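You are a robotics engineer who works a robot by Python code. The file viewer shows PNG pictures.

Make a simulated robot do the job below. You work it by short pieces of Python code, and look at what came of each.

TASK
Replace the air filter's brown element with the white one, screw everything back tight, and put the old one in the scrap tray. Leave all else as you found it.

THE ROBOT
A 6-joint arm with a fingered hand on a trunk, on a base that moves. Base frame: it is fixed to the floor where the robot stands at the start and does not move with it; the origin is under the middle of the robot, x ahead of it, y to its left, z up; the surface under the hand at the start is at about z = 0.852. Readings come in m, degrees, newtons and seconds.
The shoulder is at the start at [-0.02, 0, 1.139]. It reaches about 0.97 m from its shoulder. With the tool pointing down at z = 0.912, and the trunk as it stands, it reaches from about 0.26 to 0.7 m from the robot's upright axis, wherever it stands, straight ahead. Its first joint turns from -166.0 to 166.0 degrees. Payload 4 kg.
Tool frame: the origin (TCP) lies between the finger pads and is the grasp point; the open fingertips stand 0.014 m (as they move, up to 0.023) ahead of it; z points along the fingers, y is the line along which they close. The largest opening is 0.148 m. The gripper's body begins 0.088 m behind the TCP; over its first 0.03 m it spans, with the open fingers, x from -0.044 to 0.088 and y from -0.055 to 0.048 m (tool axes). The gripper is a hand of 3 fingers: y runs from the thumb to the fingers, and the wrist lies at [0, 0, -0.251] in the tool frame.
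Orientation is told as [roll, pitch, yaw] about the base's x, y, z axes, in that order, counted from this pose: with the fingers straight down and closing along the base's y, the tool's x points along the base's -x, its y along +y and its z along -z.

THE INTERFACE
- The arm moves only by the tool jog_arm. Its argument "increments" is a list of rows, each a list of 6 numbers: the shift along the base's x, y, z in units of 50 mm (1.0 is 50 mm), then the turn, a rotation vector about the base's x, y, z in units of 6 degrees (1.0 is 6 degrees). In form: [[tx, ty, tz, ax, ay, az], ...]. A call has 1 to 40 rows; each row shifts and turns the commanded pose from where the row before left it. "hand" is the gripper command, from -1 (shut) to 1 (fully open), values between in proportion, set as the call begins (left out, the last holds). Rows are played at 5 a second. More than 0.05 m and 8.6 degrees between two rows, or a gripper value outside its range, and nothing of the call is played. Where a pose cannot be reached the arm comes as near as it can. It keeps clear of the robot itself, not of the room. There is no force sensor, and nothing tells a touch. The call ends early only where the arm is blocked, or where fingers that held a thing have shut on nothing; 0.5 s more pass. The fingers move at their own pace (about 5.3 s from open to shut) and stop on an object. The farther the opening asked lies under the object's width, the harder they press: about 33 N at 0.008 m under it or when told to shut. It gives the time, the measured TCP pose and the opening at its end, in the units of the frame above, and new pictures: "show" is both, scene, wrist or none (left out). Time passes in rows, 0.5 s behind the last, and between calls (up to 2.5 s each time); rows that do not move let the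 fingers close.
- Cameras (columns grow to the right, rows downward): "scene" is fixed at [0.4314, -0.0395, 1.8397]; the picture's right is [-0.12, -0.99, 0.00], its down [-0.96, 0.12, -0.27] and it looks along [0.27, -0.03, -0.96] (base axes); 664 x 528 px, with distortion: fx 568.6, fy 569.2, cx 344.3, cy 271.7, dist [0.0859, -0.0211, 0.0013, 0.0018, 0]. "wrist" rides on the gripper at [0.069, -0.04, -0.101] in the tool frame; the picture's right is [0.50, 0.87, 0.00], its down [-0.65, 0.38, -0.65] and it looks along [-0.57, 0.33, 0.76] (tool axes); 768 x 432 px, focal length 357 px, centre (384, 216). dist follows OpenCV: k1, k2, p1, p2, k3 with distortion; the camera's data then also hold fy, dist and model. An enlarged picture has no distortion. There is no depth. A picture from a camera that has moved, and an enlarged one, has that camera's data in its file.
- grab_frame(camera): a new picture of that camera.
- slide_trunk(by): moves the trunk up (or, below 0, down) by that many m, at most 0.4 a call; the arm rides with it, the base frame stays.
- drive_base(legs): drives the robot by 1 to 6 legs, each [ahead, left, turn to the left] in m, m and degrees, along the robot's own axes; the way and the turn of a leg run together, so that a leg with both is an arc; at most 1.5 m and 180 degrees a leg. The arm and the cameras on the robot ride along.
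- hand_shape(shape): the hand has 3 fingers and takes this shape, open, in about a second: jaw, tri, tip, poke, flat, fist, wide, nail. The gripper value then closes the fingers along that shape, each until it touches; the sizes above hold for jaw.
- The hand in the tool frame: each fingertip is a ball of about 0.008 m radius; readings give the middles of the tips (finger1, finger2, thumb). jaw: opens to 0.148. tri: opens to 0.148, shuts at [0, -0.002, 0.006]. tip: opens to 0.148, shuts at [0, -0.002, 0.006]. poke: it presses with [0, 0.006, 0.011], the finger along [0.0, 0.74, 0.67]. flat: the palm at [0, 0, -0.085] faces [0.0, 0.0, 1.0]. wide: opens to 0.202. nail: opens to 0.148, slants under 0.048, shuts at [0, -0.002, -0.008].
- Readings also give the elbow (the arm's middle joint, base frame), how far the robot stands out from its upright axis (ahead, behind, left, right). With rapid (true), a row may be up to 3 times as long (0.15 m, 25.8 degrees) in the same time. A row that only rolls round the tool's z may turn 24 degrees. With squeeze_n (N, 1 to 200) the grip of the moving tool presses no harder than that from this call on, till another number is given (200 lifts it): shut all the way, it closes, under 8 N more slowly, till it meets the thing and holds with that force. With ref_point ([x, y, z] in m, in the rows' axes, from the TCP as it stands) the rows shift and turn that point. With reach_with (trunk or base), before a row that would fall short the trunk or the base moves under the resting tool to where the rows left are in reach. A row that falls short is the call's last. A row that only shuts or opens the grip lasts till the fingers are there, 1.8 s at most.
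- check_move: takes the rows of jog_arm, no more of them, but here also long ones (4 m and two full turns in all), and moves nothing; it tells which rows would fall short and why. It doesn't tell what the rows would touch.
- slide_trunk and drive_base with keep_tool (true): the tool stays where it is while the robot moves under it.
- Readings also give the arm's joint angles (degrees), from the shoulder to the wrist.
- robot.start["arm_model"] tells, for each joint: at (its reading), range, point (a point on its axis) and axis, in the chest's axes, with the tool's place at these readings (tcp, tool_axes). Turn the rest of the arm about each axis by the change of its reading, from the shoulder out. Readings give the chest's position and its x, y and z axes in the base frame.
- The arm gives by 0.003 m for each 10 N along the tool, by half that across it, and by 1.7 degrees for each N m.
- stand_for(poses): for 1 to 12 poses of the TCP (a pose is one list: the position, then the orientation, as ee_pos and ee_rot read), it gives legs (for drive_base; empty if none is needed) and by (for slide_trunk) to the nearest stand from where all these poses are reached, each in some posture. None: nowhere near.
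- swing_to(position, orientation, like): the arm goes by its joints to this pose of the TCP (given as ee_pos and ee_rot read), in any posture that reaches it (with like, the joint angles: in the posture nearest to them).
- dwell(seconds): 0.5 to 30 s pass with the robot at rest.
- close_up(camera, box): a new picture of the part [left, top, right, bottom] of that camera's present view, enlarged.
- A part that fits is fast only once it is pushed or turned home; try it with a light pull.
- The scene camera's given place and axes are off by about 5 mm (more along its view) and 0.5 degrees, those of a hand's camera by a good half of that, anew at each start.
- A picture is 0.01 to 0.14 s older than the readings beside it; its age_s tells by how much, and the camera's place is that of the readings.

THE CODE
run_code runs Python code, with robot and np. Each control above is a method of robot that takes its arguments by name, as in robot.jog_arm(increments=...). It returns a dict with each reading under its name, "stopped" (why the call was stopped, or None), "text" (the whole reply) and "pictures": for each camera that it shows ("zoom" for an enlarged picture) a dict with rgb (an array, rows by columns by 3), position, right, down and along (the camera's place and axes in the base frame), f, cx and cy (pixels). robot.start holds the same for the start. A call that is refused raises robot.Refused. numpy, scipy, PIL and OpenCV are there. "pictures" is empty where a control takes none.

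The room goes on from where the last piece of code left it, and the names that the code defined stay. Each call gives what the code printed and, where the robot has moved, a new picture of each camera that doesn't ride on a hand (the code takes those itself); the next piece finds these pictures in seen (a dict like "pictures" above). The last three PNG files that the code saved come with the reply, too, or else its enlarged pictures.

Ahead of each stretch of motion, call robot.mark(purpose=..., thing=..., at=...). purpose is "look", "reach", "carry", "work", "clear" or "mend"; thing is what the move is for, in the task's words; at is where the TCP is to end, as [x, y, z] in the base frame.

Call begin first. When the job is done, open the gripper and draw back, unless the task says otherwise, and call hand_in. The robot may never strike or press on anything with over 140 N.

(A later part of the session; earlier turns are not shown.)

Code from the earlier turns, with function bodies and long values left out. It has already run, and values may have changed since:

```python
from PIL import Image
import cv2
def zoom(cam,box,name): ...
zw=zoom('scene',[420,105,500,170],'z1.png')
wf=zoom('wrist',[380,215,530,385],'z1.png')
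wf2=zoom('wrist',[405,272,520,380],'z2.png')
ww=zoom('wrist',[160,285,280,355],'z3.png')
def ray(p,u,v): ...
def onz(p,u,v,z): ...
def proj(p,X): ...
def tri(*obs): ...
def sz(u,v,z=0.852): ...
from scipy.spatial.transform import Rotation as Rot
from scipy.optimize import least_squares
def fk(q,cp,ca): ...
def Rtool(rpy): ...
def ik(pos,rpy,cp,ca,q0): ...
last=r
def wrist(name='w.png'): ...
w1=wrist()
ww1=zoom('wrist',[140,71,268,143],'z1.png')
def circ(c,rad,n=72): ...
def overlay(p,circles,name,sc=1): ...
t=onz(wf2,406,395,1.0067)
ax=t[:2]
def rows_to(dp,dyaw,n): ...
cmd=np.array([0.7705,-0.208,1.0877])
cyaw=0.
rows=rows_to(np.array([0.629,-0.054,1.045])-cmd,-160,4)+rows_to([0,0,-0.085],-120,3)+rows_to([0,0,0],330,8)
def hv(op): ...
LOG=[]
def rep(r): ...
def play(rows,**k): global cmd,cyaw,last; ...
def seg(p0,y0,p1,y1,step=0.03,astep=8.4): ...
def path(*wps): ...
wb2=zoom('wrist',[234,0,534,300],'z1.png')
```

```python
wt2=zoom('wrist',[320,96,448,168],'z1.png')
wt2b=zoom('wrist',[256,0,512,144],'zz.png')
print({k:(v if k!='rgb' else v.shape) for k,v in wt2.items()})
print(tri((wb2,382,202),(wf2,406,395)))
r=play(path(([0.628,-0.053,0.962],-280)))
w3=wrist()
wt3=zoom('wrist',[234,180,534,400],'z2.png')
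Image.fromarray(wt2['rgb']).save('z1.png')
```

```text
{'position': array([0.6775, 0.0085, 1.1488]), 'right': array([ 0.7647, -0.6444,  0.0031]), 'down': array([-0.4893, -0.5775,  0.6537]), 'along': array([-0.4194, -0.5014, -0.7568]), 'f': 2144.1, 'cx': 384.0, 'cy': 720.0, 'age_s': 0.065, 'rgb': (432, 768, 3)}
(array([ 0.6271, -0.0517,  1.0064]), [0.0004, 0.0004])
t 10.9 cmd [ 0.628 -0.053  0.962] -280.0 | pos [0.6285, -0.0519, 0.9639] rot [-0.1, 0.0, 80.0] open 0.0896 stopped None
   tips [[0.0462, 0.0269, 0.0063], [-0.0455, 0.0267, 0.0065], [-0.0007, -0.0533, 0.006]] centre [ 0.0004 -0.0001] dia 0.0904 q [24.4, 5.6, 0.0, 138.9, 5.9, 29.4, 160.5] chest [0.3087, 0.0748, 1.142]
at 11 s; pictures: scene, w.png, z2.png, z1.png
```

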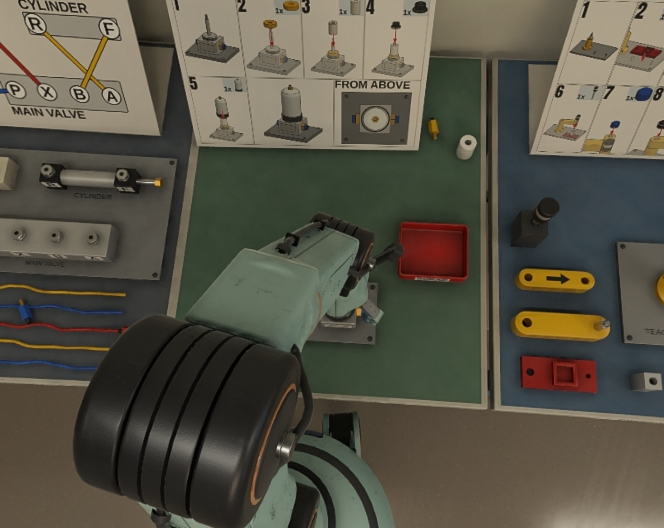

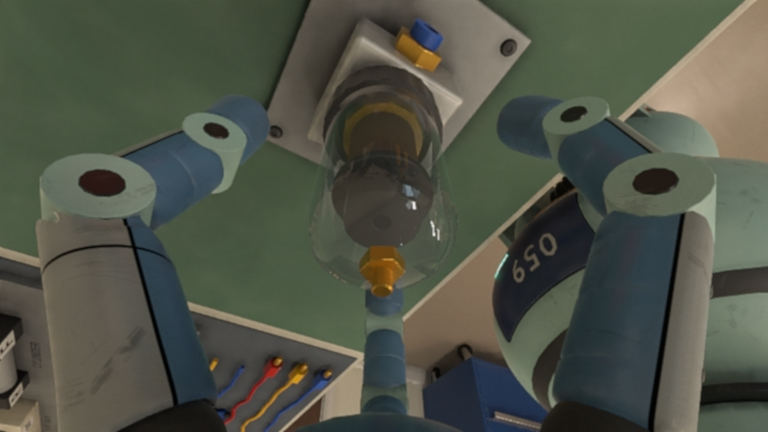

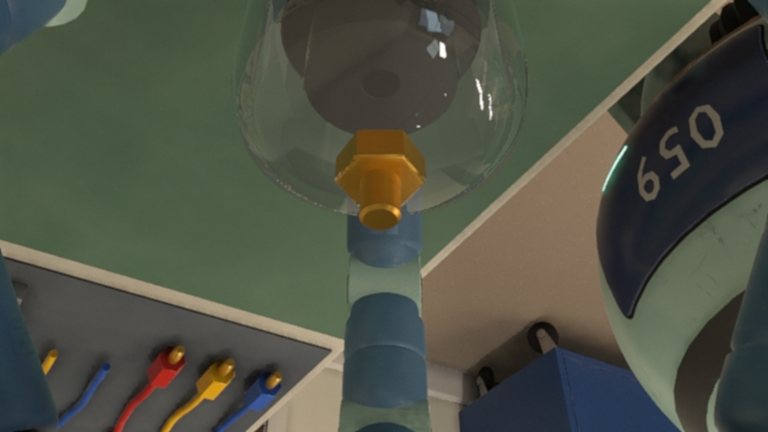

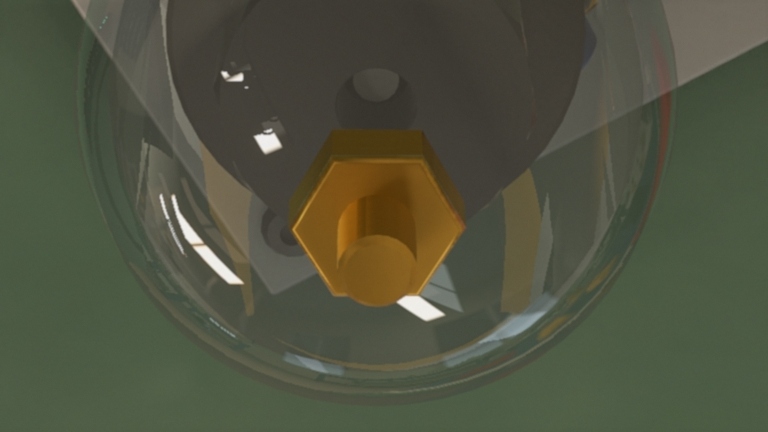

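```python
CP=np.array([0.06928,-0.04,-0.1012]);CR=np.array([[0.5,0.86603,0],[-0.65465,0.37796,-0.65465],[-0.56695,0.32733,0.75593]])
def camat(p,pos,yaw,dx=np.zeros(6)):
    Rt=Rtool([0,0,yaw]);C=(Rot.from_rotvec(dx[3:]).as_matrix()@CR)
    q=dict(p);q['position']=np.array(pos)+Rt@(CP+dx[:3]);q['right'],q['down'],q['along']=(Rt@C.T).T
    return q
A=camat(wt2,[0.628,-0.053,1.045],-160);B=camat(wt3,[0.628,-0.053,0.962],-280)
print(tri((A,377,270),(B,380,216)),tri((wt2,377,270),(wt3,380,216)))
print('nut hole',tri((A,375,103),(B,380,83)),tri((wt2,375,103),(wt3,380,83)))
for c,y,r_ in LOG:
    p,Rm=fk(r_['joint angles'],r_['chest position'],r_['chest axes']);print(p,r_['ee_pos'],Rm[:,2])
ws3=zoom('wrist',[256,0,544,162],'z1.png')
Image.fromarray(wt2b['rgb']).save('z2.png')
```

```text
(array([ 0.628 , -0.0526,  1.002 ]), [0.0005, 0.0005]) (array([ 0.6276, -0.0518,  1.0057]), [0.0011, 0.0011])
nut hole (array([ 0.628 , -0.0523,  0.9737]), [0.0005, 0.0005]) (array([ 0.6277, -0.0516,  0.9777]), [0.0011, 0.0011])
[ 0.6279 -0.0516  1.0462] [0.6279, -0.0512, 1.0457] [ 0.0013 -0.0025 -0.9999]
[ 0.6286 -0.0513  0.9637] [0.6285, -0.0519, 0.9639] [ 0.0015  0.001  -0.9999]
at 11 s; pictures: z1.png, z2.png
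```

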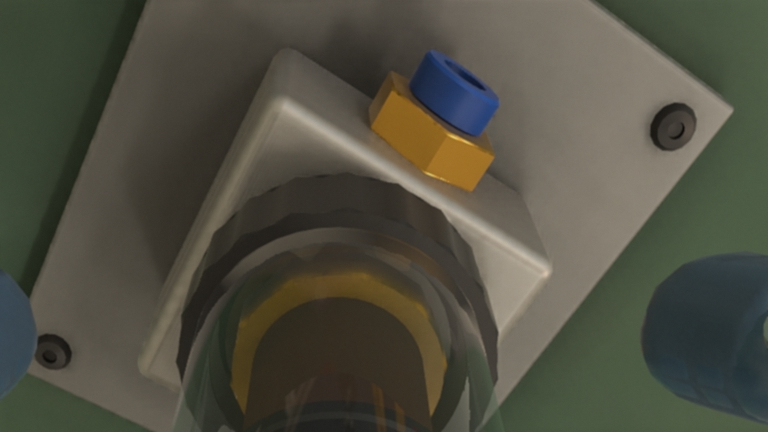

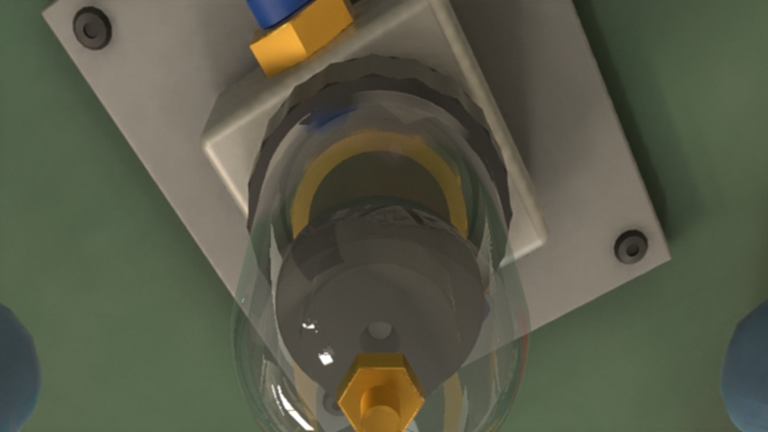

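```python
Z=[0,0,0,0,0,0]
r=play([Z,Z],hand=-1,squeeze_n=33)
g0=wrist('w0.png');g0z=zoom('wrist',[192,40,576,310],'z0.png')
```

```text
t 13.2 cmd [ 0.628 -0.053  0.962] -280.0 | pos [0.6285, -0.0521, 0.9631] rot [-0.1, 0.0, 80.0] open 0.0471 stopped None
   tips [[0.0245, 0.0143, 0.0052], [-0.0267, 0.0155, 0.0053], [-0.0003, -0.0285, 0.0052]] centre [-0.0014  0.0007] dia 0.0425 q [24.5, 5.7, 0.0, 138.9, 6.0, 29.3, 160.4] chest [0.309, 0.0745, 1.142]
at 13 s; pictures: scene, w0.png, z0.png
```

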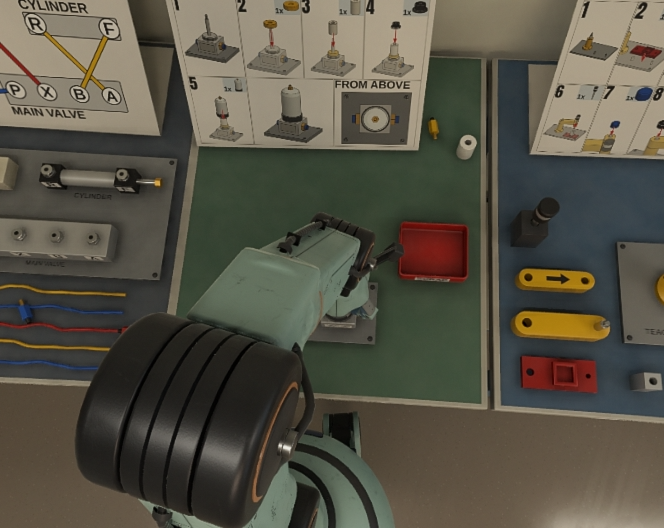

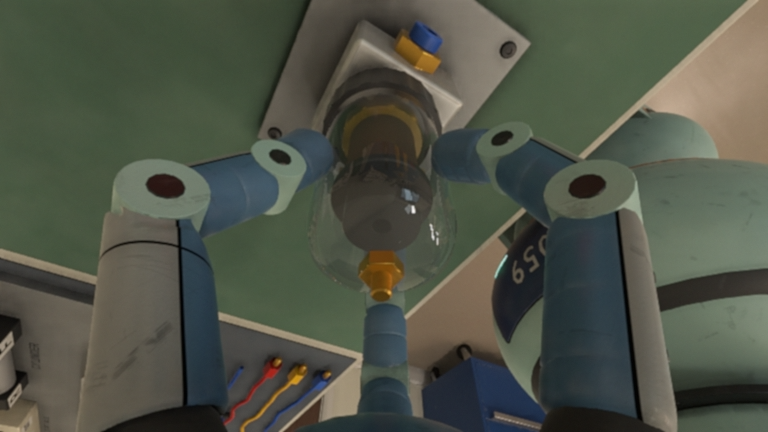

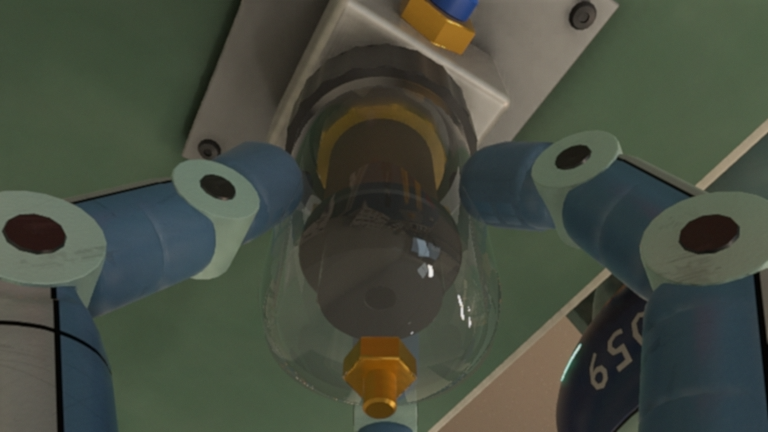

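```python
robot.mark(purpose='work',thing="air filter's bowl (unscrew)",at=[0.628,-0.053,0.964])
rows=[[0,0,0,0,0,a_/6] for a_ in (4,8,12,16,20,20,10)]
r=play(rows)
g1=wrist('w0.png');g1z=zoom('wrist',[192,40,576,310],'z0.png')
```

```text
t 15.0 cmd [ 0.628 -0.053  0.962] -190.0 | pos [0.6303, -0.051, 0.964] rot [-0.2, -0.2, 170.1] open 0.0471 stopped None
   tips [[0.0266, 0.0129, 0.0042], [-0.0254, 0.017, 0.0057], [0.0004, -0.0299, 0.0054]] centre [-0.0006  0.0001] dia 0.0441 q [24.3, 5.9, 0.0, 138.6, 5.9, 29.8, 70.8] chest [0.3092, 0.0752, 1.142]
at 15 s; pictures: scene, w0.png, z0.png
```

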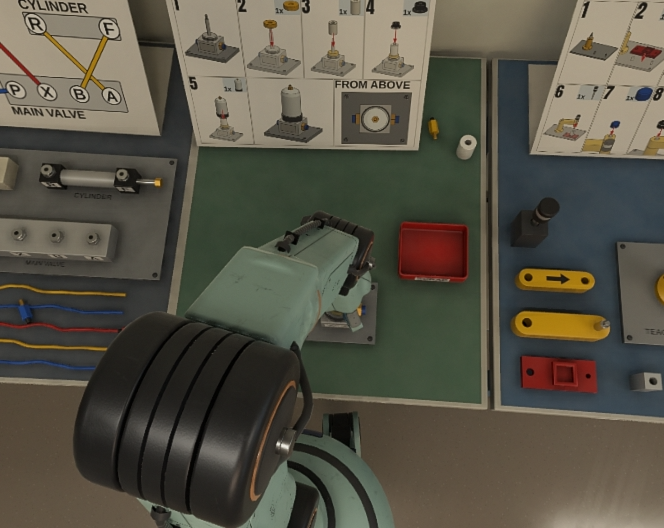

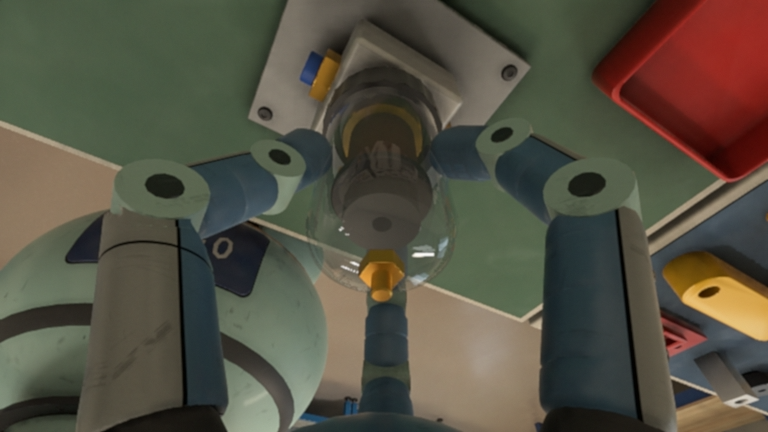

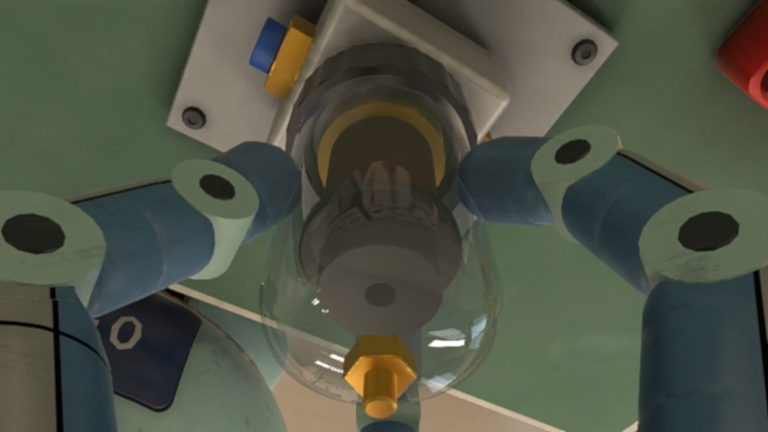

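```python
def roll(deg,dz=0,mx=22):
    n=int(np.ceil(abs(deg)/mx))+1
    w=np.ones(n);w[0]=w[-1]=0.5;w/=w.sum()
    return [[0,0,dz*k/0.05,0,0,deg*k/6] for k in w]
try:
    r=play(roll(240,0.0015))
except robot.Refused as e:
    print('refused',e)
    r=play(roll(240))
g2=wrist('w0.png');g2z=zoom('wrist',[192,40,576,310],'z0.png')
```

```text
t 17.8 cmd [ 0.628  -0.053   0.9635] 50.0 | pos [0.6281, -0.0525, 0.9645] rot [0.1, 0.0, 50.1] open 0.047 stopped None
   tips [[0.0247, 0.0148, 0.0047], [-0.0263, 0.0162, 0.0053], [-0.0004, -0.029, 0.0054]] centre [-0.0012  0.0006] dia 0.0431 q [24.5, 5.5, 0.0, 138.7, 5.7, 29.9, -169.5] chest [0.3087, 0.0746, 1.142]
at 18 s; pictures: scene, w0.png, z0.png
```

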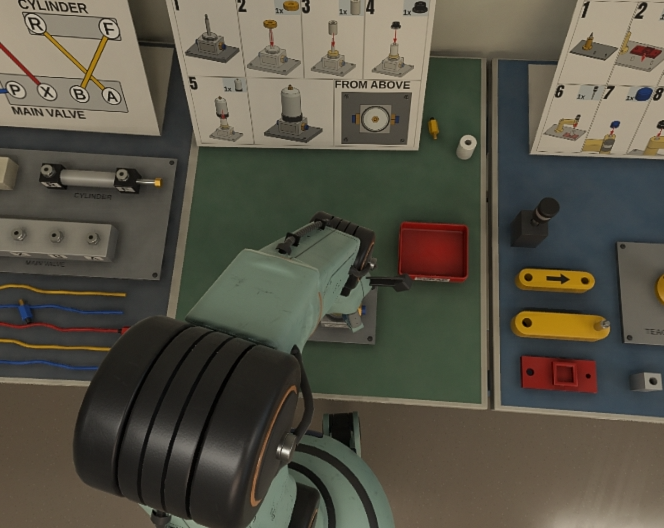

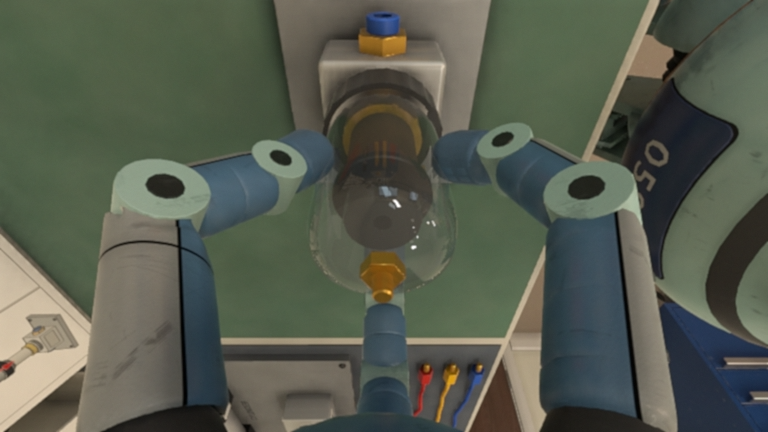

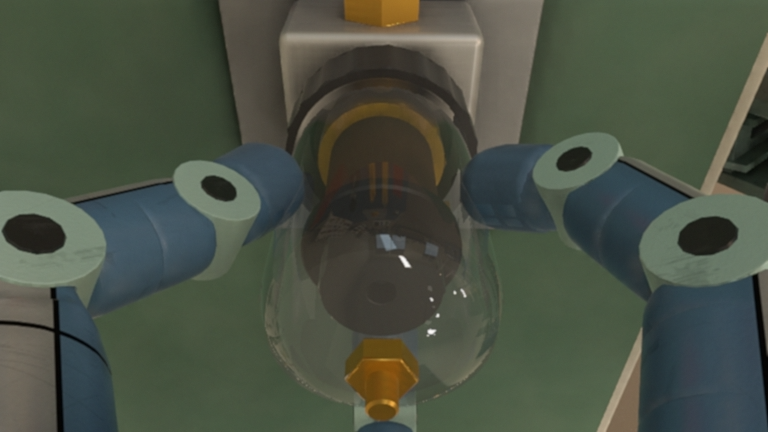

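```python
r=play([[0,0,0.03,0,0,0]]*2)
g3z=zoom('wrist',[192,40,576,310],'z0.png')
```

```text
t 18.2 cmd [ 0.628  -0.053   0.9665] 50.0 | pos [0.6281, -0.0525, 0.9648] rot [0.2, 0.0, 50.0] open 0.0469 stopped None
   tips [[0.0247, 0.0148, 0.0047], [-0.0263, 0.0162, 0.0053], [-0.0004, -0.029, 0.0054]] centre [-0.0012  0.0006] dia 0.0431 q [24.5, 5.4, 0.0, 138.7, 5.7, 30.0, -169.3] chest [0.3089, 0.0746, 1.142]
at 18 s; pictures: scene, z0.png
```

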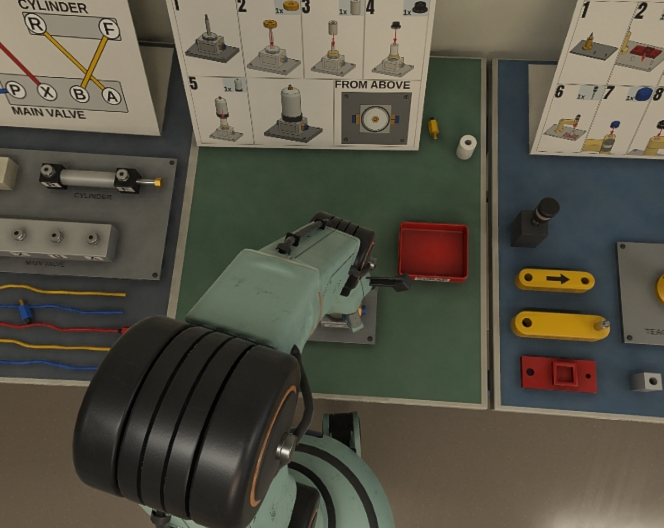

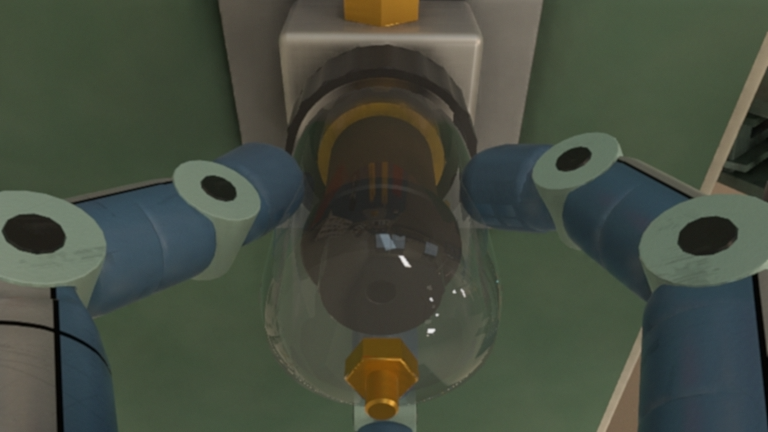

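```python
r=robot.grab_frame(camera='wrist');print(r['text'],r['pictures']['wrist']['position'],g3z['position'],g2z['position'],g0z['position'])
g4z=zoom('wrist',[192,40,576,310],'z0.png')
def shift(pa,pb,box):
    x0,y0,x1,y1=box
    a_=cv2.cvtColor(pa['rgb'],cv2.COLOR_RGB2GRAY).astype(np.float32);b_=cv2.cvtColor(pb['rgb'],cv2.COLOR_RGB2GRAY).astype(np.float32)
    m=40;b_=cv2.copyMakeBorder(b_,m,m,m,m,cv2.BORDER_REPLICATE)
    res=cv2.matchTemplate(b_[y0:y1+2*m,x0:x1+2*m],a_[y0:y1,x0:x1],cv2.TM_CCOEFF_NORMED)
    _,mx,_,(i,j)=cv2.minMaxLoc(res)
    def sub(l,c,r_): return 0.5*(l-r_)/(l-2*c+r_)
    try: return round(float(i-m+sub(*res[j,i-1:i+2])),2),round(float(j-m+sub(*res[j-1:j+2,i])),2),round(mx,3)
    except Exception: return i-m,j-m,mx
for p in (g3z,g4z): print(shift(g2z,p,(270,0,490,42)),shift(g2z,p,(340,330,425,425)))
```

```text
taken [ 0.6137 -0.131   1.0678] [ 0.6137 -0.131   1.0678] [ 0.6139 -0.131   1.0675] [ 0.6544 -0.1284  1.0658]
(-0.33, -0.21, 0.997) (-0.24, -0.51, 0.962)
(-0.32, -0.2, 0.997) (-0.24, -0.51, 0.962)
at 18 s; pictures: z0.png
```

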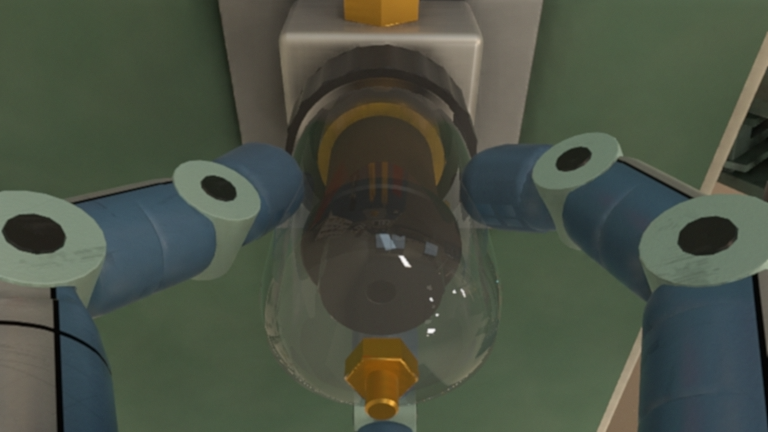

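```python
r=robot.dwell(seconds=0.5);rep(r)
g4z=zoom('wrist',[192,40,576,310],'z0.png')
print(shift(g2z,g4z,(270,0,490,42)),shift(g2z,g4z,(340,330,425,425)))
```

```text
t 18.7 cmd [ 0.628  -0.053   0.9665] 50.0 | pos [0.628, -0.0525, 0.9648] rot [0.2, 0.0, 50.0] open 0.0469 stopped None
   tips [[0.0247, 0.0148, 0.0047], [-0.0263, 0.0162, 0.0053], [-0.0004, -0.029, 0.0054]] centre [-0.0012  0.0006] dia 0.0431 q [24.5, 5.4, 0.0, 138.7, 5.7, 30.0, -169.3] chest [0.3089, 0.0746, 1.142]
(-0.55, -0.42, 0.993) (-0.36, -0.92, 0.959)
at 19 s; pictures: scene, z0.png
```

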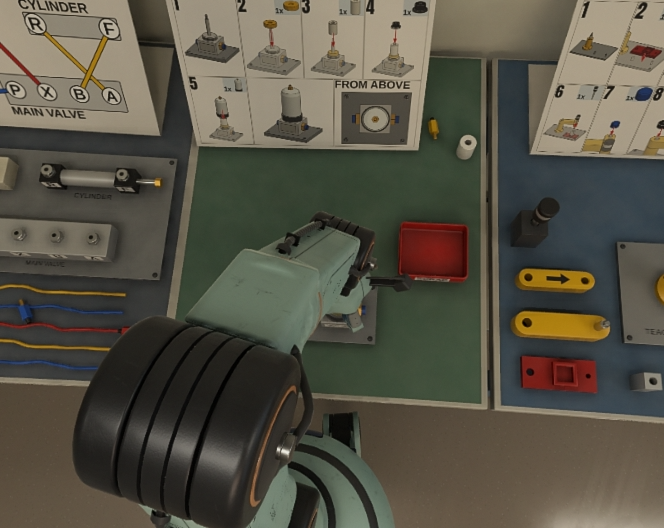

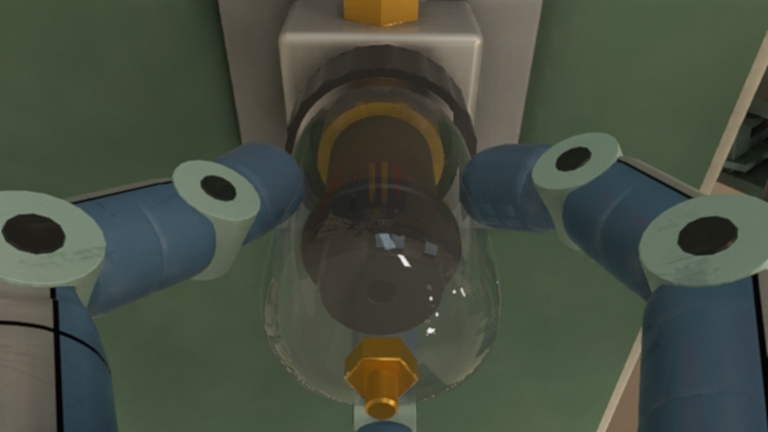

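```python
r=play([Z],hand=hv(0.068))
BOX=[288,200,480,308];BOX2=[256,0,512,144]
c1=zoom('wrist',BOX,'c1.png');c1b=zoom('wrist',BOX2,'c1b.png');c1w=wrist('w0.png')
r=play(roll(-180))
c2=zoom('wrist',BOX,'c2.png');c2b=zoom('wrist',BOX2,'c2b.png');c2w=wrist('w0.png')
r=play(roll(-156))
c3=zoom('wrist',BOX,'c3.png');c3b=zoom('wrist',BOX2,'c3b.png');c3w=wrist('w0.png')
import os
for f in ('c1','c2','c3','c1b','c2b','c3b','w0'): os.remove(f+'.png')
Image.fromarray(np.vstack([np.hstack([p['rgb'],q['rgb']]) for p,q in ((c1,c1b),(c2,c2b),(c3,c3b))])).save('m.png')
```

```text
t 19.7 cmd [ 0.628  -0.053   0.9665] 50.0 | pos [0.6275, -0.0521, 0.9685] rot [0.1, 0.0, 50.0] open 0.0681 stopped None
   tips [[0.0357, 0.0211, 0.0062], [-0.0364, 0.0214, 0.0059], [-0.0002, -0.0416, 0.0055]] centre [-0.0004  0.0002] dia 0.0675 q [24.5, 5.1, 0.0, 138.6, 5.6, 30.4, -169.2] chest [0.3088, 0.0747, 1.142]
t 22.1 cmd [ 0.628  -0.053   0.9665] -130.0 | pos [0.6278, -0.0516, 0.9683] rot [0.0, -0.2, -130.2] open 0.0681 stopped None
   tips [[0.0357, 0.0211, 0.0062], [-0.0364, 0.0214, 0.0059], [-0.0002, -0.0416, 0.0055]] centre [-0.0004  0.0002] dia 0.0675 q [24.3, 5.1, 0.0, 138.5, 5.4, 30.4, 11.3] chest [0.3088, 0.0747, 1.142]
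t 24.3 cmd [ 0.628  -0.053   0.9665] -286.0 | pos [0.6279, -0.0518, 0.9685] rot [0.0, -0.1, 74.1] open 0.0681 stopped None
   tips [[0.0357, 0.0211, 0.0062], [-0.0364, 0.0214, 0.0059], [-0.0002, -0.0416, 0.0055]] centre [-0.0004  0.0002] dia 0.0675 q [24.6, 5.1, 0.0, 138.6, 6.0, 30.4, 166.3] chest [0.3087, 0.0747, 1.142]
at 24 s; pictures: scene, m.png
```

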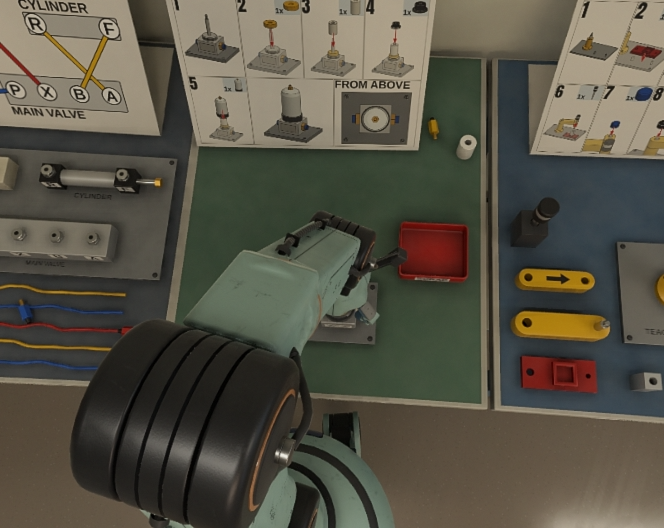

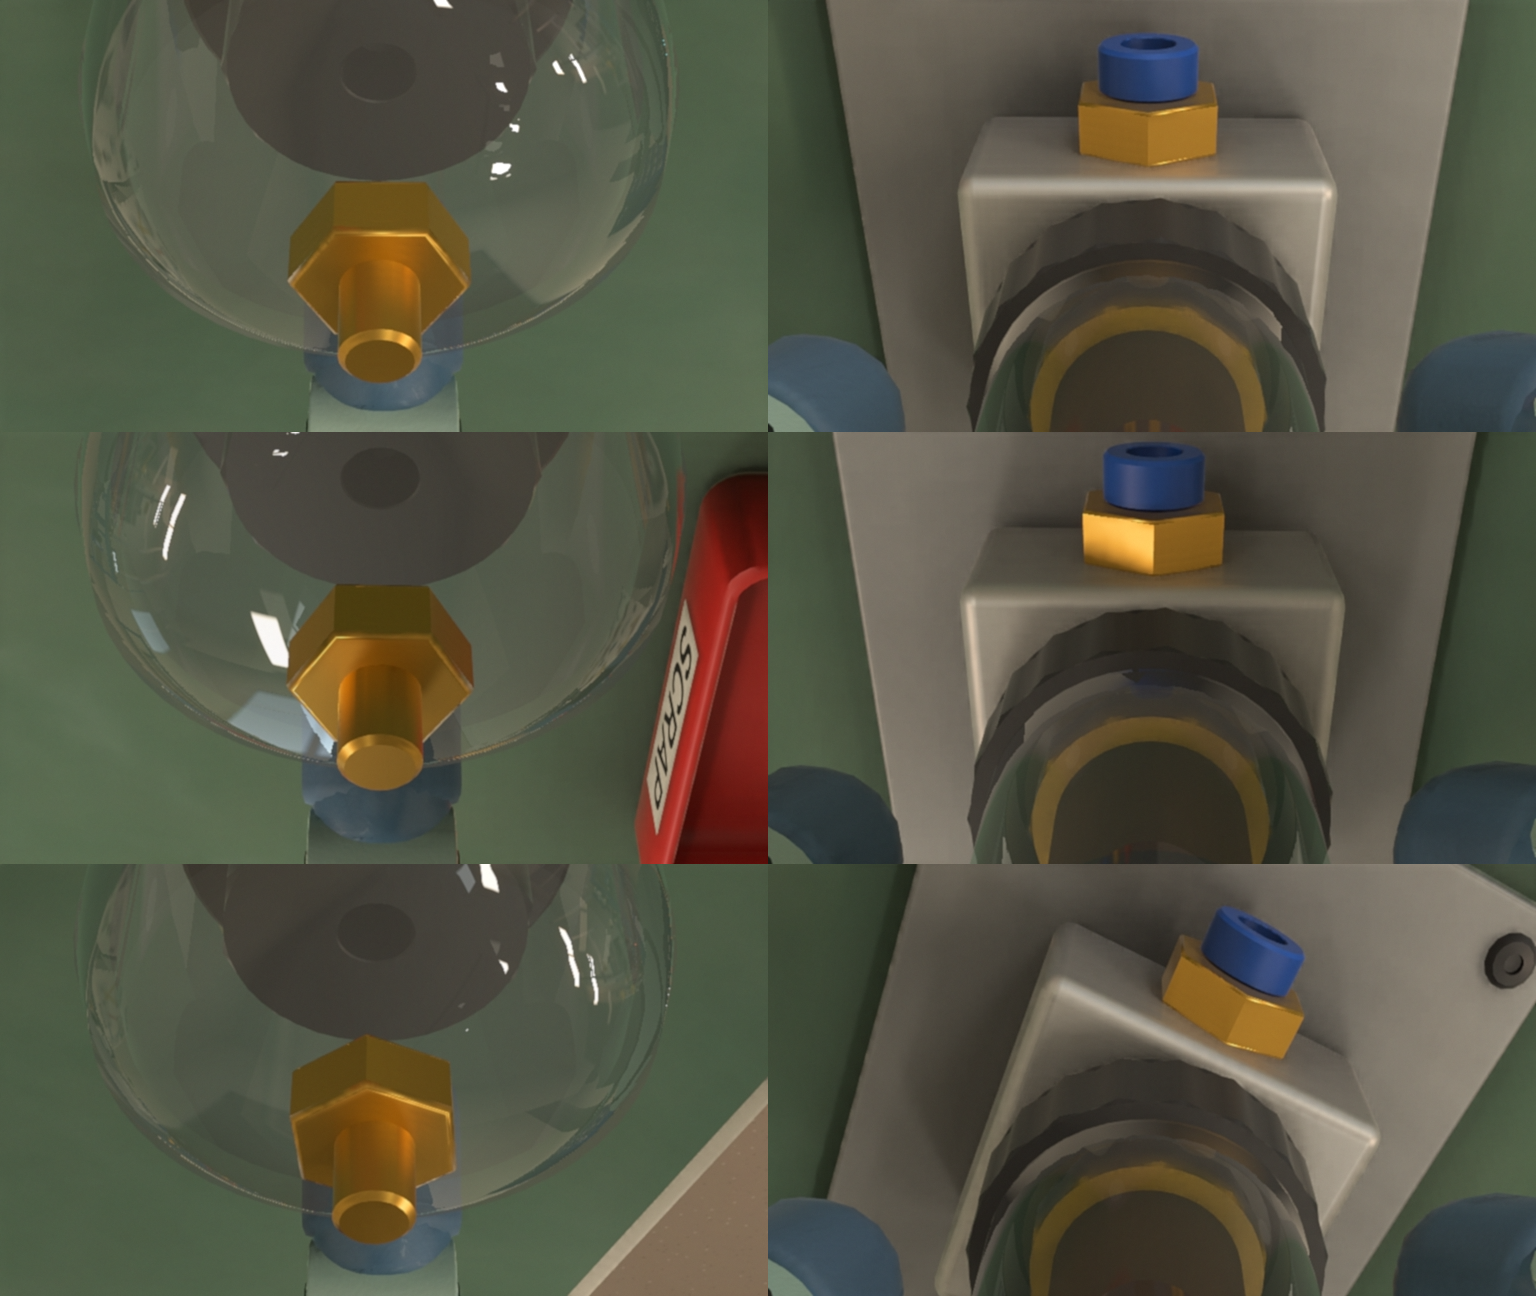

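```python
AX=np.array([0.62835,-0.0515])
def dxy(p=None):
    p=AX if p is None else p
    return [[(p[0]-cmd[0])/.05,(p[1]-cmd[1])/.05,0,0,0,0]]
GB=[192,40,576,310]
r=play(dxy()+[Z]*5,hand=-1)
h0=zoom('wrist',GB,'z0.png')
r=play(roll(336,0.0025)+[[0,0,0.05,0,0,0],Z])
h1=zoom('wrist',GB,'z1.png')
print(shift(g2z,h1,(270,10,490,42)),shift(h0,h1,(340,330,425,425)))
```

```text
t 25.7 cmd [ 0.6283 -0.0515  0.9665] -286.0 | pos [0.6285, -0.0507, 0.9668] rot [0.0, -0.1, 74.0] open 0.0467 stopped None
   tips [[0.0258, 0.0152, 0.0043], [-0.0258, 0.0137, 0.0043], [-0.0003, -0.0297, 0.0052]] centre [ 0.0004 -0.0001] dia 0.0432 q [24.3, 5.1, 0.0, 138.7, 6.0, 30.2, 166.6] chest [0.3087, 0.0746, 1.142]
t 29.6 cmd [ 0.6283 -0.0515  0.9715] 50.0 | pos [0.6296, -0.0505, 0.9702] rot [0.3, -0.1, 49.7] open 0.0468 stopped None
   tips [[0.0258, 0.0152, 0.0043], [-0.025, 0.015, 0.0059], [-0.0003, -0.0297, 0.0052]] centre [ 0.0005 -0.0001] dia 0.0432 q [24.3, 4.7, 0.0, 138.5, 5.8, 30.9, -169.0] chest [0.3095, 0.0745, 1.142]
(1.72, -12.57, 0.979) (2.48, -1.18, 0.827)
at 30 s; pictures: scene, z0.png, z1.png
```

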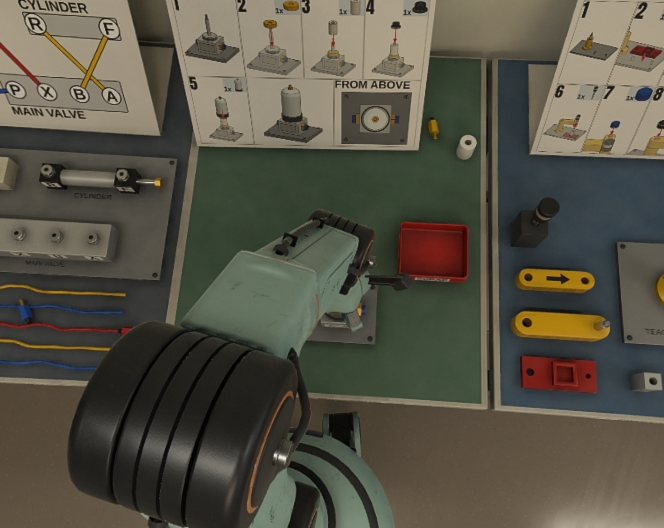

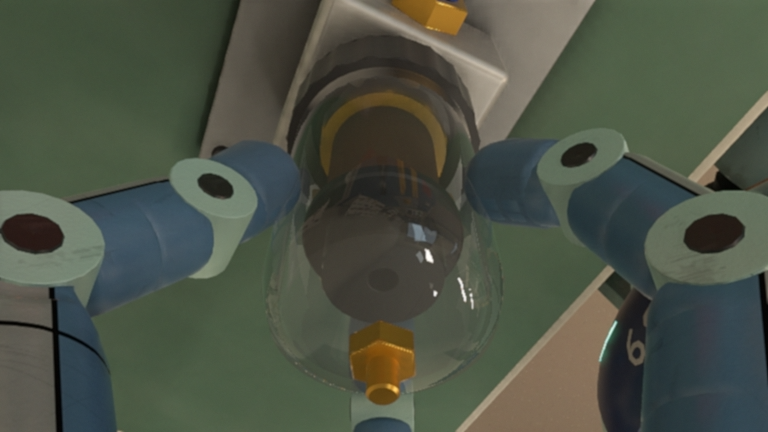

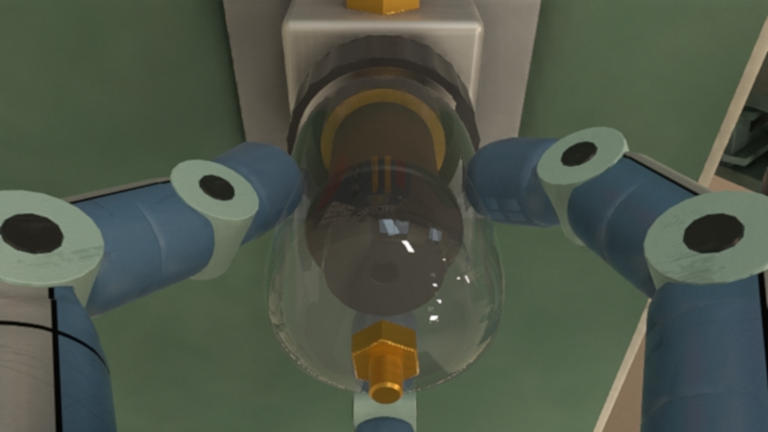

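```python
r=play([[0,0,-0.04,0,0,0]]+[Z]*3,hand=hv(0.066))
r=play(roll(-336))
r=play([Z],hand=-1)
h2=zoom('wrist',GB,'z0.png')
r=play(roll(336,0.004))
h3=zoom('wrist',GB,'z1.png')
print(shift(h1,h3,(270,5,490,35)),shift(h2,h3,(340,330,425,425)))
```

```text
t 30.6 cmd [ 0.6283 -0.0515  0.9695] 50.0 | pos [0.629, -0.0507, 0.9719] rot [0.3, -0.1, 49.6] open 0.0667 stopped None
   tips [[0.0353, 0.0194, 0.0067], [-0.0349, 0.0218, 0.006], [-0.0002, -0.0411, 0.0057]] centre [-0.0005 -0.0003] dia 0.0657 q [24.3, 4.5, 0.0, 138.3, 5.7, 31.3, -168.8] chest [0.3088, 0.0747, 1.1421]
t 34.3 cmd [ 0.6283 -0.0515  0.9695] -286.0 | pos [0.6289, -0.0504, 0.9714] rot [0.1, 0.1, 73.8] open 0.066 stopped None
   tips [[0.0353, 0.0194, 0.0067], [-0.0358, 0.0208, 0.0056], [-0.0002, -0.0411, 0.0057]] centre [-0.0006 -0.0002] dia 0.0659 q [24.0, 4.5, 0.0, 138.5, 5.2, 31.0, 167.8] chest [0.3088, 0.0746, 1.142]
t 35.8 cmd [ 0.6283 -0.0515  0.9695] -286.0 | pos [0.6295, -0.0498, 0.9704] rot [0.1, 0.2, 74.3] open 0.0457 stopped None
   tips [[0.0262, 0.0158, 0.0044], [-0.0247, 0.0158, 0.0049], [0.0001, -0.0297, 0.005]] centre [0.0008 0.0002] dia 0.0437 q [24.0, 4.6, 0.0, 138.5, 5.2, 30.8, 167.6] chest [0.3091, 0.0746, 1.142]
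t 39.9 cmd [ 0.6283 -0.0515  0.9735] 50.0 | pos [0.629, -0.05, 0.9754] rot [-0.1, -0.3, 50.0] open 0.0459 stopped None
   tips [[0.0272, 0.0154, 0.0042], [-0.0247, 0.0158, 0.0049], [0.0001, -0.0297, 0.005]] centre [0.0011 0.0004] dia 0.0442 q [24.3, 3.8, 0.0, 138.5, 5.8, 31.5, -169.2] chest [0.3089, 0.0746, 1.142]
(-0.31, -5.54, 0.974) (-0.16, 0.22, 0.813)
at 40 s; pictures: scene, z0.png, z1.png
```

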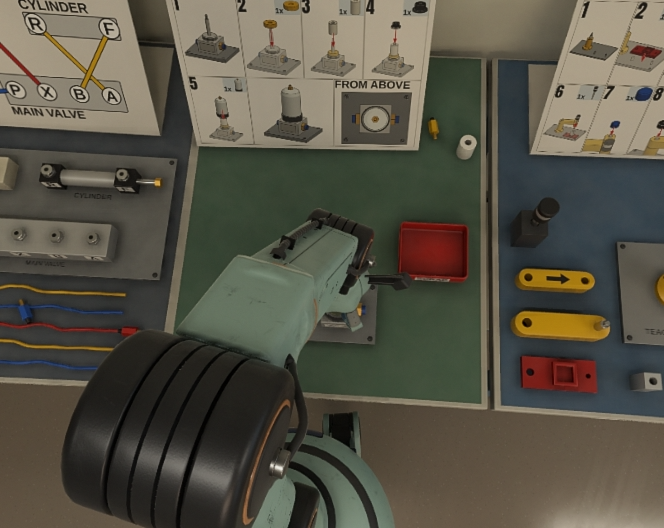

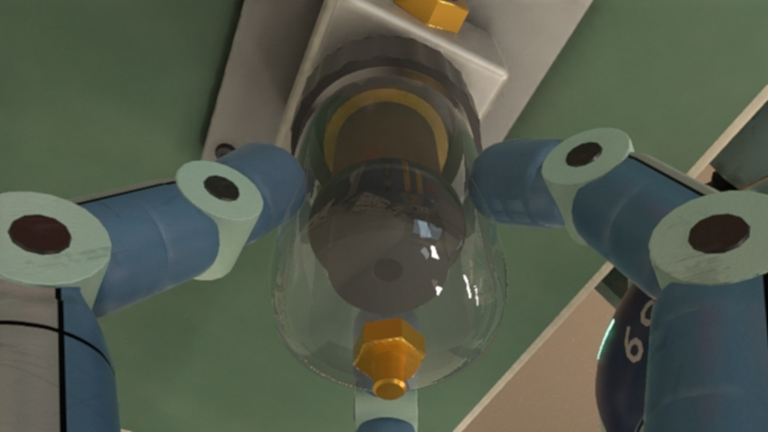

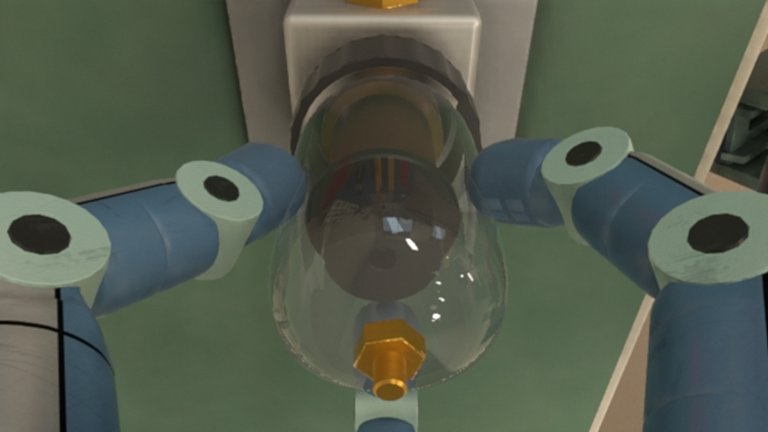

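```python
BOWL=np.array([0.72,0.10])
robot.mark(purpose='carry',thing="air filter's bowl",at=[*BOWL,0.914])
r=play([[0,0,0.04,0,0,0]]*2)
if r['ee_pos'][2]-cmd[2]>0.0:
    r=play(path(([*AX,0.9895],50,0.006),([*AX,1.06],50,0.015)))
i1=wrist('w0.png');i1z=zoom('wrist',GB,'z1.png')
```

```text
t 40.7 cmd [ 0.6283 -0.0515  0.9775] 50.0 | pos [0.6293, -0.0492, 0.9782] rot [-0.2, -0.3, 50.0] open 0.0459 stopped None
   tips [[0.0272, 0.0154, 0.0042], [-0.0247, 0.0158, 0.0049], [0.0001, -0.0297, 0.005]] centre [0.0011 0.0004] dia 0.0442 q [24.4, 3.3, 0.0, 138.4, 5.7, 32.0, -169.0] chest [0.3088, 0.0746, 1.142]
t 42.7 cmd [ 0.6283 -0.0515  1.06  ] 50.0 | pos [0.6283, -0.0503, 1.0617] rot [0.1, -0.1, 49.9] open 0.0462 stopped None
   tips [[0.0264, 0.0156, 0.0054], [-0.0279, 0.0138, 0.0056], [0.0002, -0.0273, 0.0049]] centre [-0.0003  0.0025] dia 0.0436 q [25.1, -6.9, 0.0, 132.4, 4.0, 48.6, -167.6] chest [0.3088, 0.0746, 1.142]
at 43 s; pictures: scene, w0.png, z1.png
```

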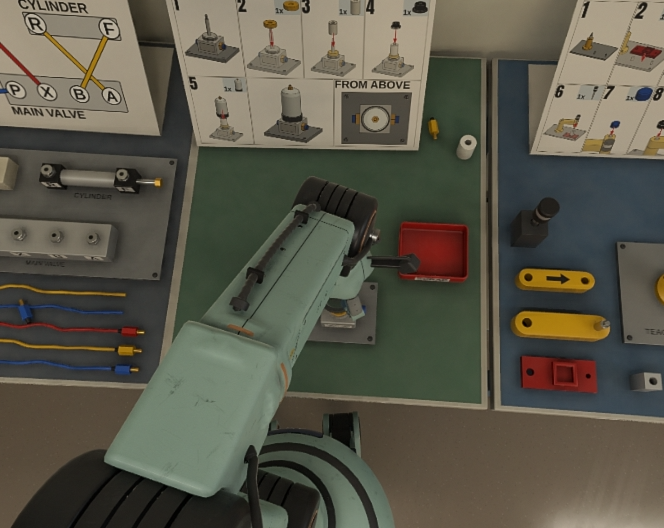

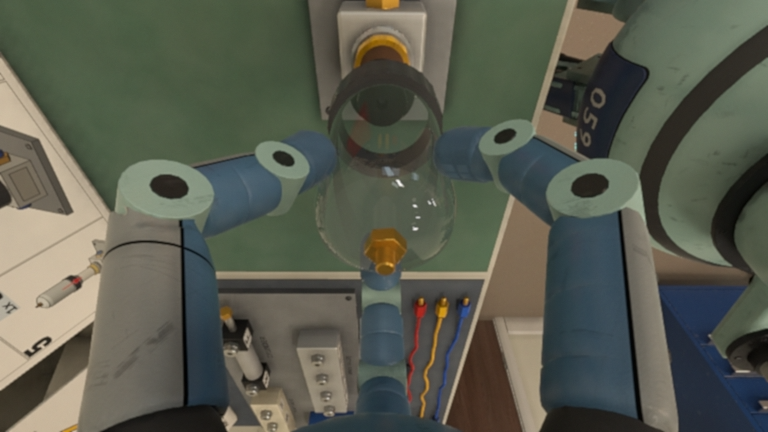

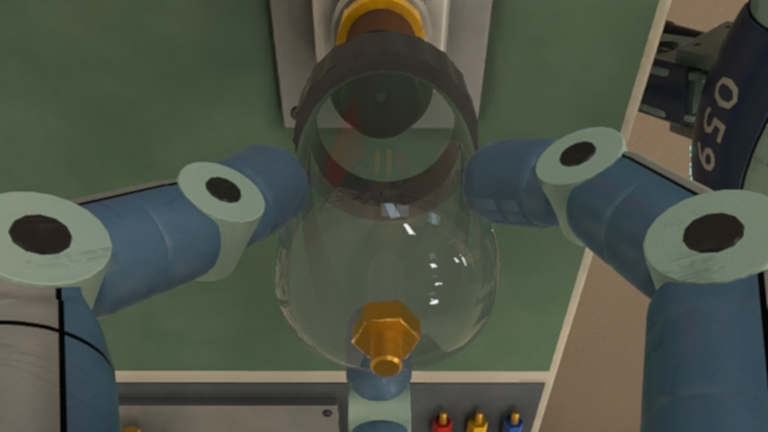

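```python
i2z=zoom('wrist',GB,'z0.png');print(shift(i1z,i2z,(345,295,425,380)))
i2a=zoom('wrist',[256,0,512,144],'z1.png');i2b=zoom('wrist',[256,136,512,280],'z2.png')
for f in ('z0','z1','z2'): os.remove(f+'.png')
Image.fromarray(np.vstack([i2a['rgb'],i2b['rgb'][24:]])).save('m.png')
```

```text
(-0.0, 0.02, 0.998)
at 43 s; pictures: m.png
```

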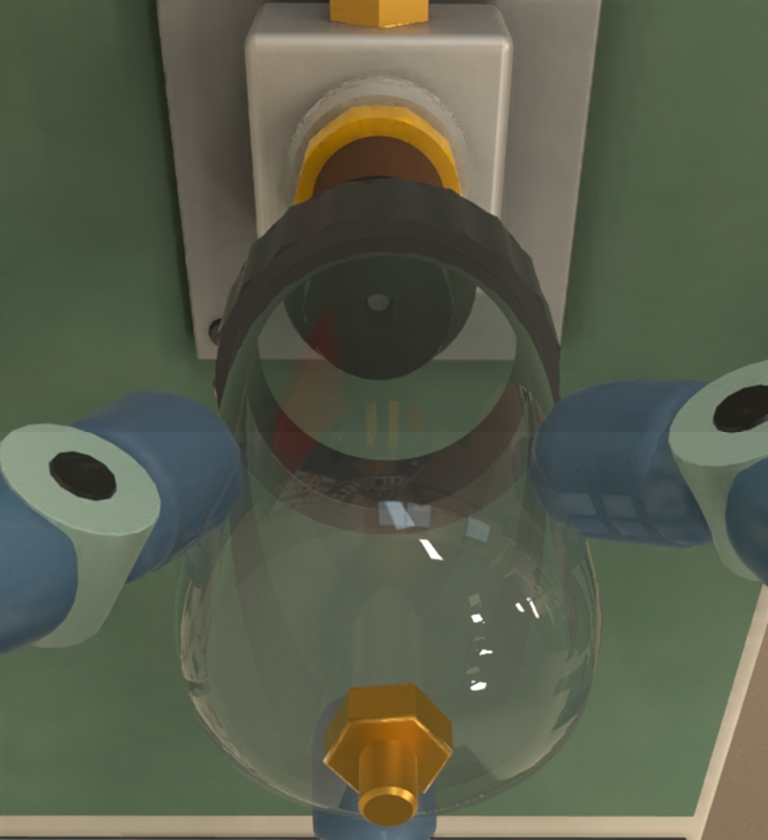

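```python
OFF=np.array([0.0002,0.0012,0.0018])
poses={'s':(np.array([0.4118,-0.2825,1.0875])-OFF,0,0.002),'a':([0.628,-0.053,1.045],-160,.0004),'b':([0.628,-0.053,0.962],-280,.0003),
'c1':([0.628,-0.053,0.9665],50,.0003),'c2':([0.628,-0.053,0.9665],-130,.0003),'c3':([0.628,-0.053,0.9665],-286,.0003),'i':([*AX,1.06],50,.0005)}
obs=[('a',wt2,'tip0',377,270),('a',wt2,'hole',375,103),('a',wt2b,'sNL',91,28),('a',wt2b,'sFR',631,246),('a',wt2b,'cFR',670,259),('a',wt2,'stud',376,82),
('b',wt3,'tip0',380,216),('b',wt3,'hole',380,83),('b',ws3,'sNR',675,128),('b',ws3,'cNR',733,110),
('c1',c1,'hole',378,72),('c1',c1,'tip1',379,360),('c2',c2,'hole',380,46),('c2',c2,'tip1',379.5,336),('c3',c3,'hole',376,68),('c3',c3,'tip1',374,358),('c3',c3b,'sNR',746,98),
('i',i2a,'stud',378,302),
('s',wf,'sNR',362,48),('s',wf,'sNL',501,143),('s',wf,'sFR',239,141),('s',wf2,'tip0',406,395),('s',wf,'cNR',361,27),('s',wf,'cFR',218,139)]
names=sorted({o[2] for o in obs});pn=list(poses)
def resid(x):
    dx=x[:6];pts=x[6:6+3*len(names)].reshape(-1,3);dp=x[6+3*len(names):].reshape(-1,3);out=[]
    for k,p,n,u,v in obs:
        q=camat(p,np.array(poses[k][0])+dp[pn.index(k)],poses[k][1],dx)
        out+=list((proj(q,pts[names.index(n)])[0]-[u,v])/p['f']/0.0015)
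    out+=list(dx[:3]/0.003)+list(dx[3:]/0.005)
    for k in pn: out+=list(dp[pn.index(k)]/poses[k][2])
    return np.array(out)
x0=np.r_[np.zeros(6),np.tile([0.628,-0.05,0.9],len(names)),np.zeros(3*len(pn))]
s=least_squares(resid,x0,x_scale=0.001);DX=s.x[:6];print(DX,np.sqrt((s.fun**2).mean()))
for n,p in zip(names,s.x[6:6+3*len(names)].reshape(-1,3)): print(n,p)
# bowl in the hand: distance from the widths, direction from the centres
def cen(p,u0,u1,v,dia,pos,yaw):
    q=camat(p,pos,yaw,DX);zz=p['f']*dia/(u1-u0);o,d=ray(q,(u0+u1)/2,v);return o+d*zz/(d@q['along'])
print('hex c1',cen(c1,288,470,280,0.01385,[0.628,-0.053,0.9665],50),'c2',cen(c2,287,474,252,0.01385,[0.628,-0.053,0.9665],-130),'now',cen(i2b,324,452,752-432+24,0.01385,cmd,50))
q=camat(c1b,[0.628,-0.053,0.9665],50,DX)
overlay(q,[((*AX,0.9045),0.028),((*AX,0.920),0.028),((*AX,0.920),0.015)],'o1.png')
q=camat(i2a,cmd,50,DX)
overlay(q,[((*AX,0.991),0.028),((*AX,1.0065),0.028),((*AX,0.902),0.022)],'o2.png')
```

```text
[ 0.0012 -0.0007  0.     -0.0024 -0.0018 -0.0017] 0.4324638179442033
cFR [ 0.6694 -0.1252  0.8571]
cNR [ 0.5625 -0.1054  0.8565]
hole [ 0.6283 -0.0519  0.9721]
sFR [ 0.6633 -0.1149  0.8585]
sNL [0.5927 0.0116 0.8584]
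sNR [ 0.5724 -0.0987  0.8587]
stud [ 0.6287 -0.0517  0.9686]
tip0 [ 0.6283 -0.0521  1.0007]
tip1 [ 0.6283 -0.0519  1.0038]
hex c1 [ 0.6285 -0.051   0.996 ] c2 [ 0.6283 -0.0513  0.9966] now [ 0.6282 -0.0486  1.0807]
at 43 s; pictures: o1.png, o2.png
```

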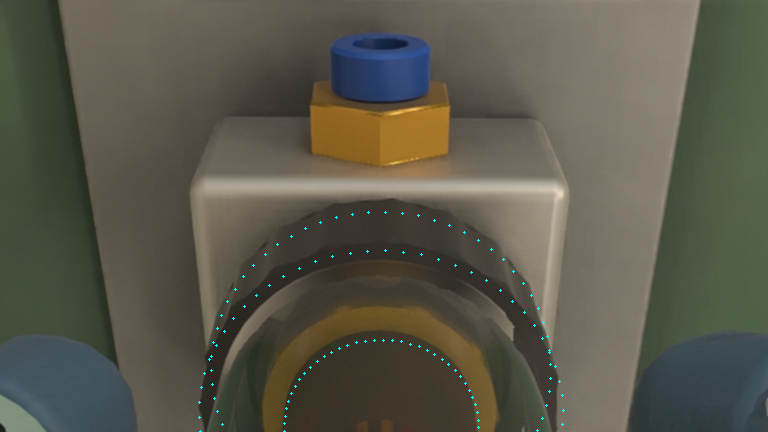

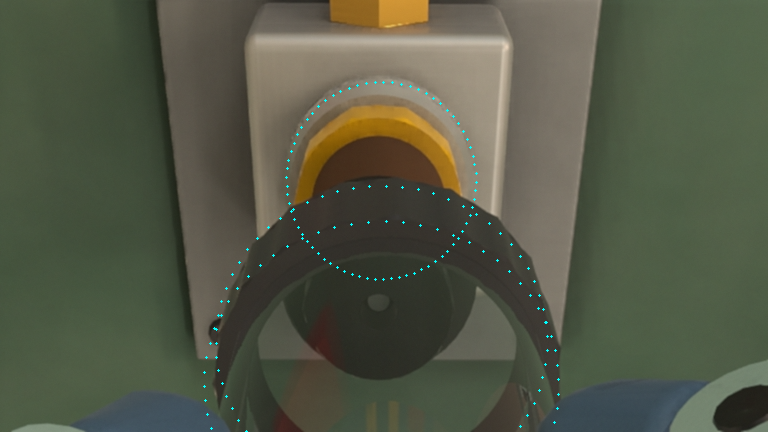

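```python
robot.mark(purpose='carry',thing="air filter's bowl",at=[*BOWL,0.924])
rows=path(([0.645,-0.024,1.066],20,0.012),([0.70,0.067,1.045],-30),([*BOWL,0.99],-70),([*BOWL,0.936],-110),([*BOWL,0.924],-110,0.003))
print(len(rows))
r=play(rows+[Z])
j1=wrist('w0.png');j1z=zoom('wrist',GB,'z1.png')
print(shift(i1z,j1z,(345,295,425,380)))
```

```text
25
t 48.0 cmd [0.72  0.1   0.924] -110.0 | pos [0.7208, 0.1028, 0.9255] rot [-0.1, -0.2, -109.7] open 0.0458 stopped None
   tips [[0.0264, 0.0163, 0.0046], [-0.0265, 0.016, 0.0058], [-0.0004, -0.0263, 0.0044]] centre [0.     0.0032] dia 0.0429 q [-4.2, 17.6, 0.0, 127.8, -1.3, 28.0, 25.1] chest [0.309, 0.0747, 1.142]
(5.31, 2.82, 0.216)
at 48 s; pictures: scene, w0.png, z1.png
```

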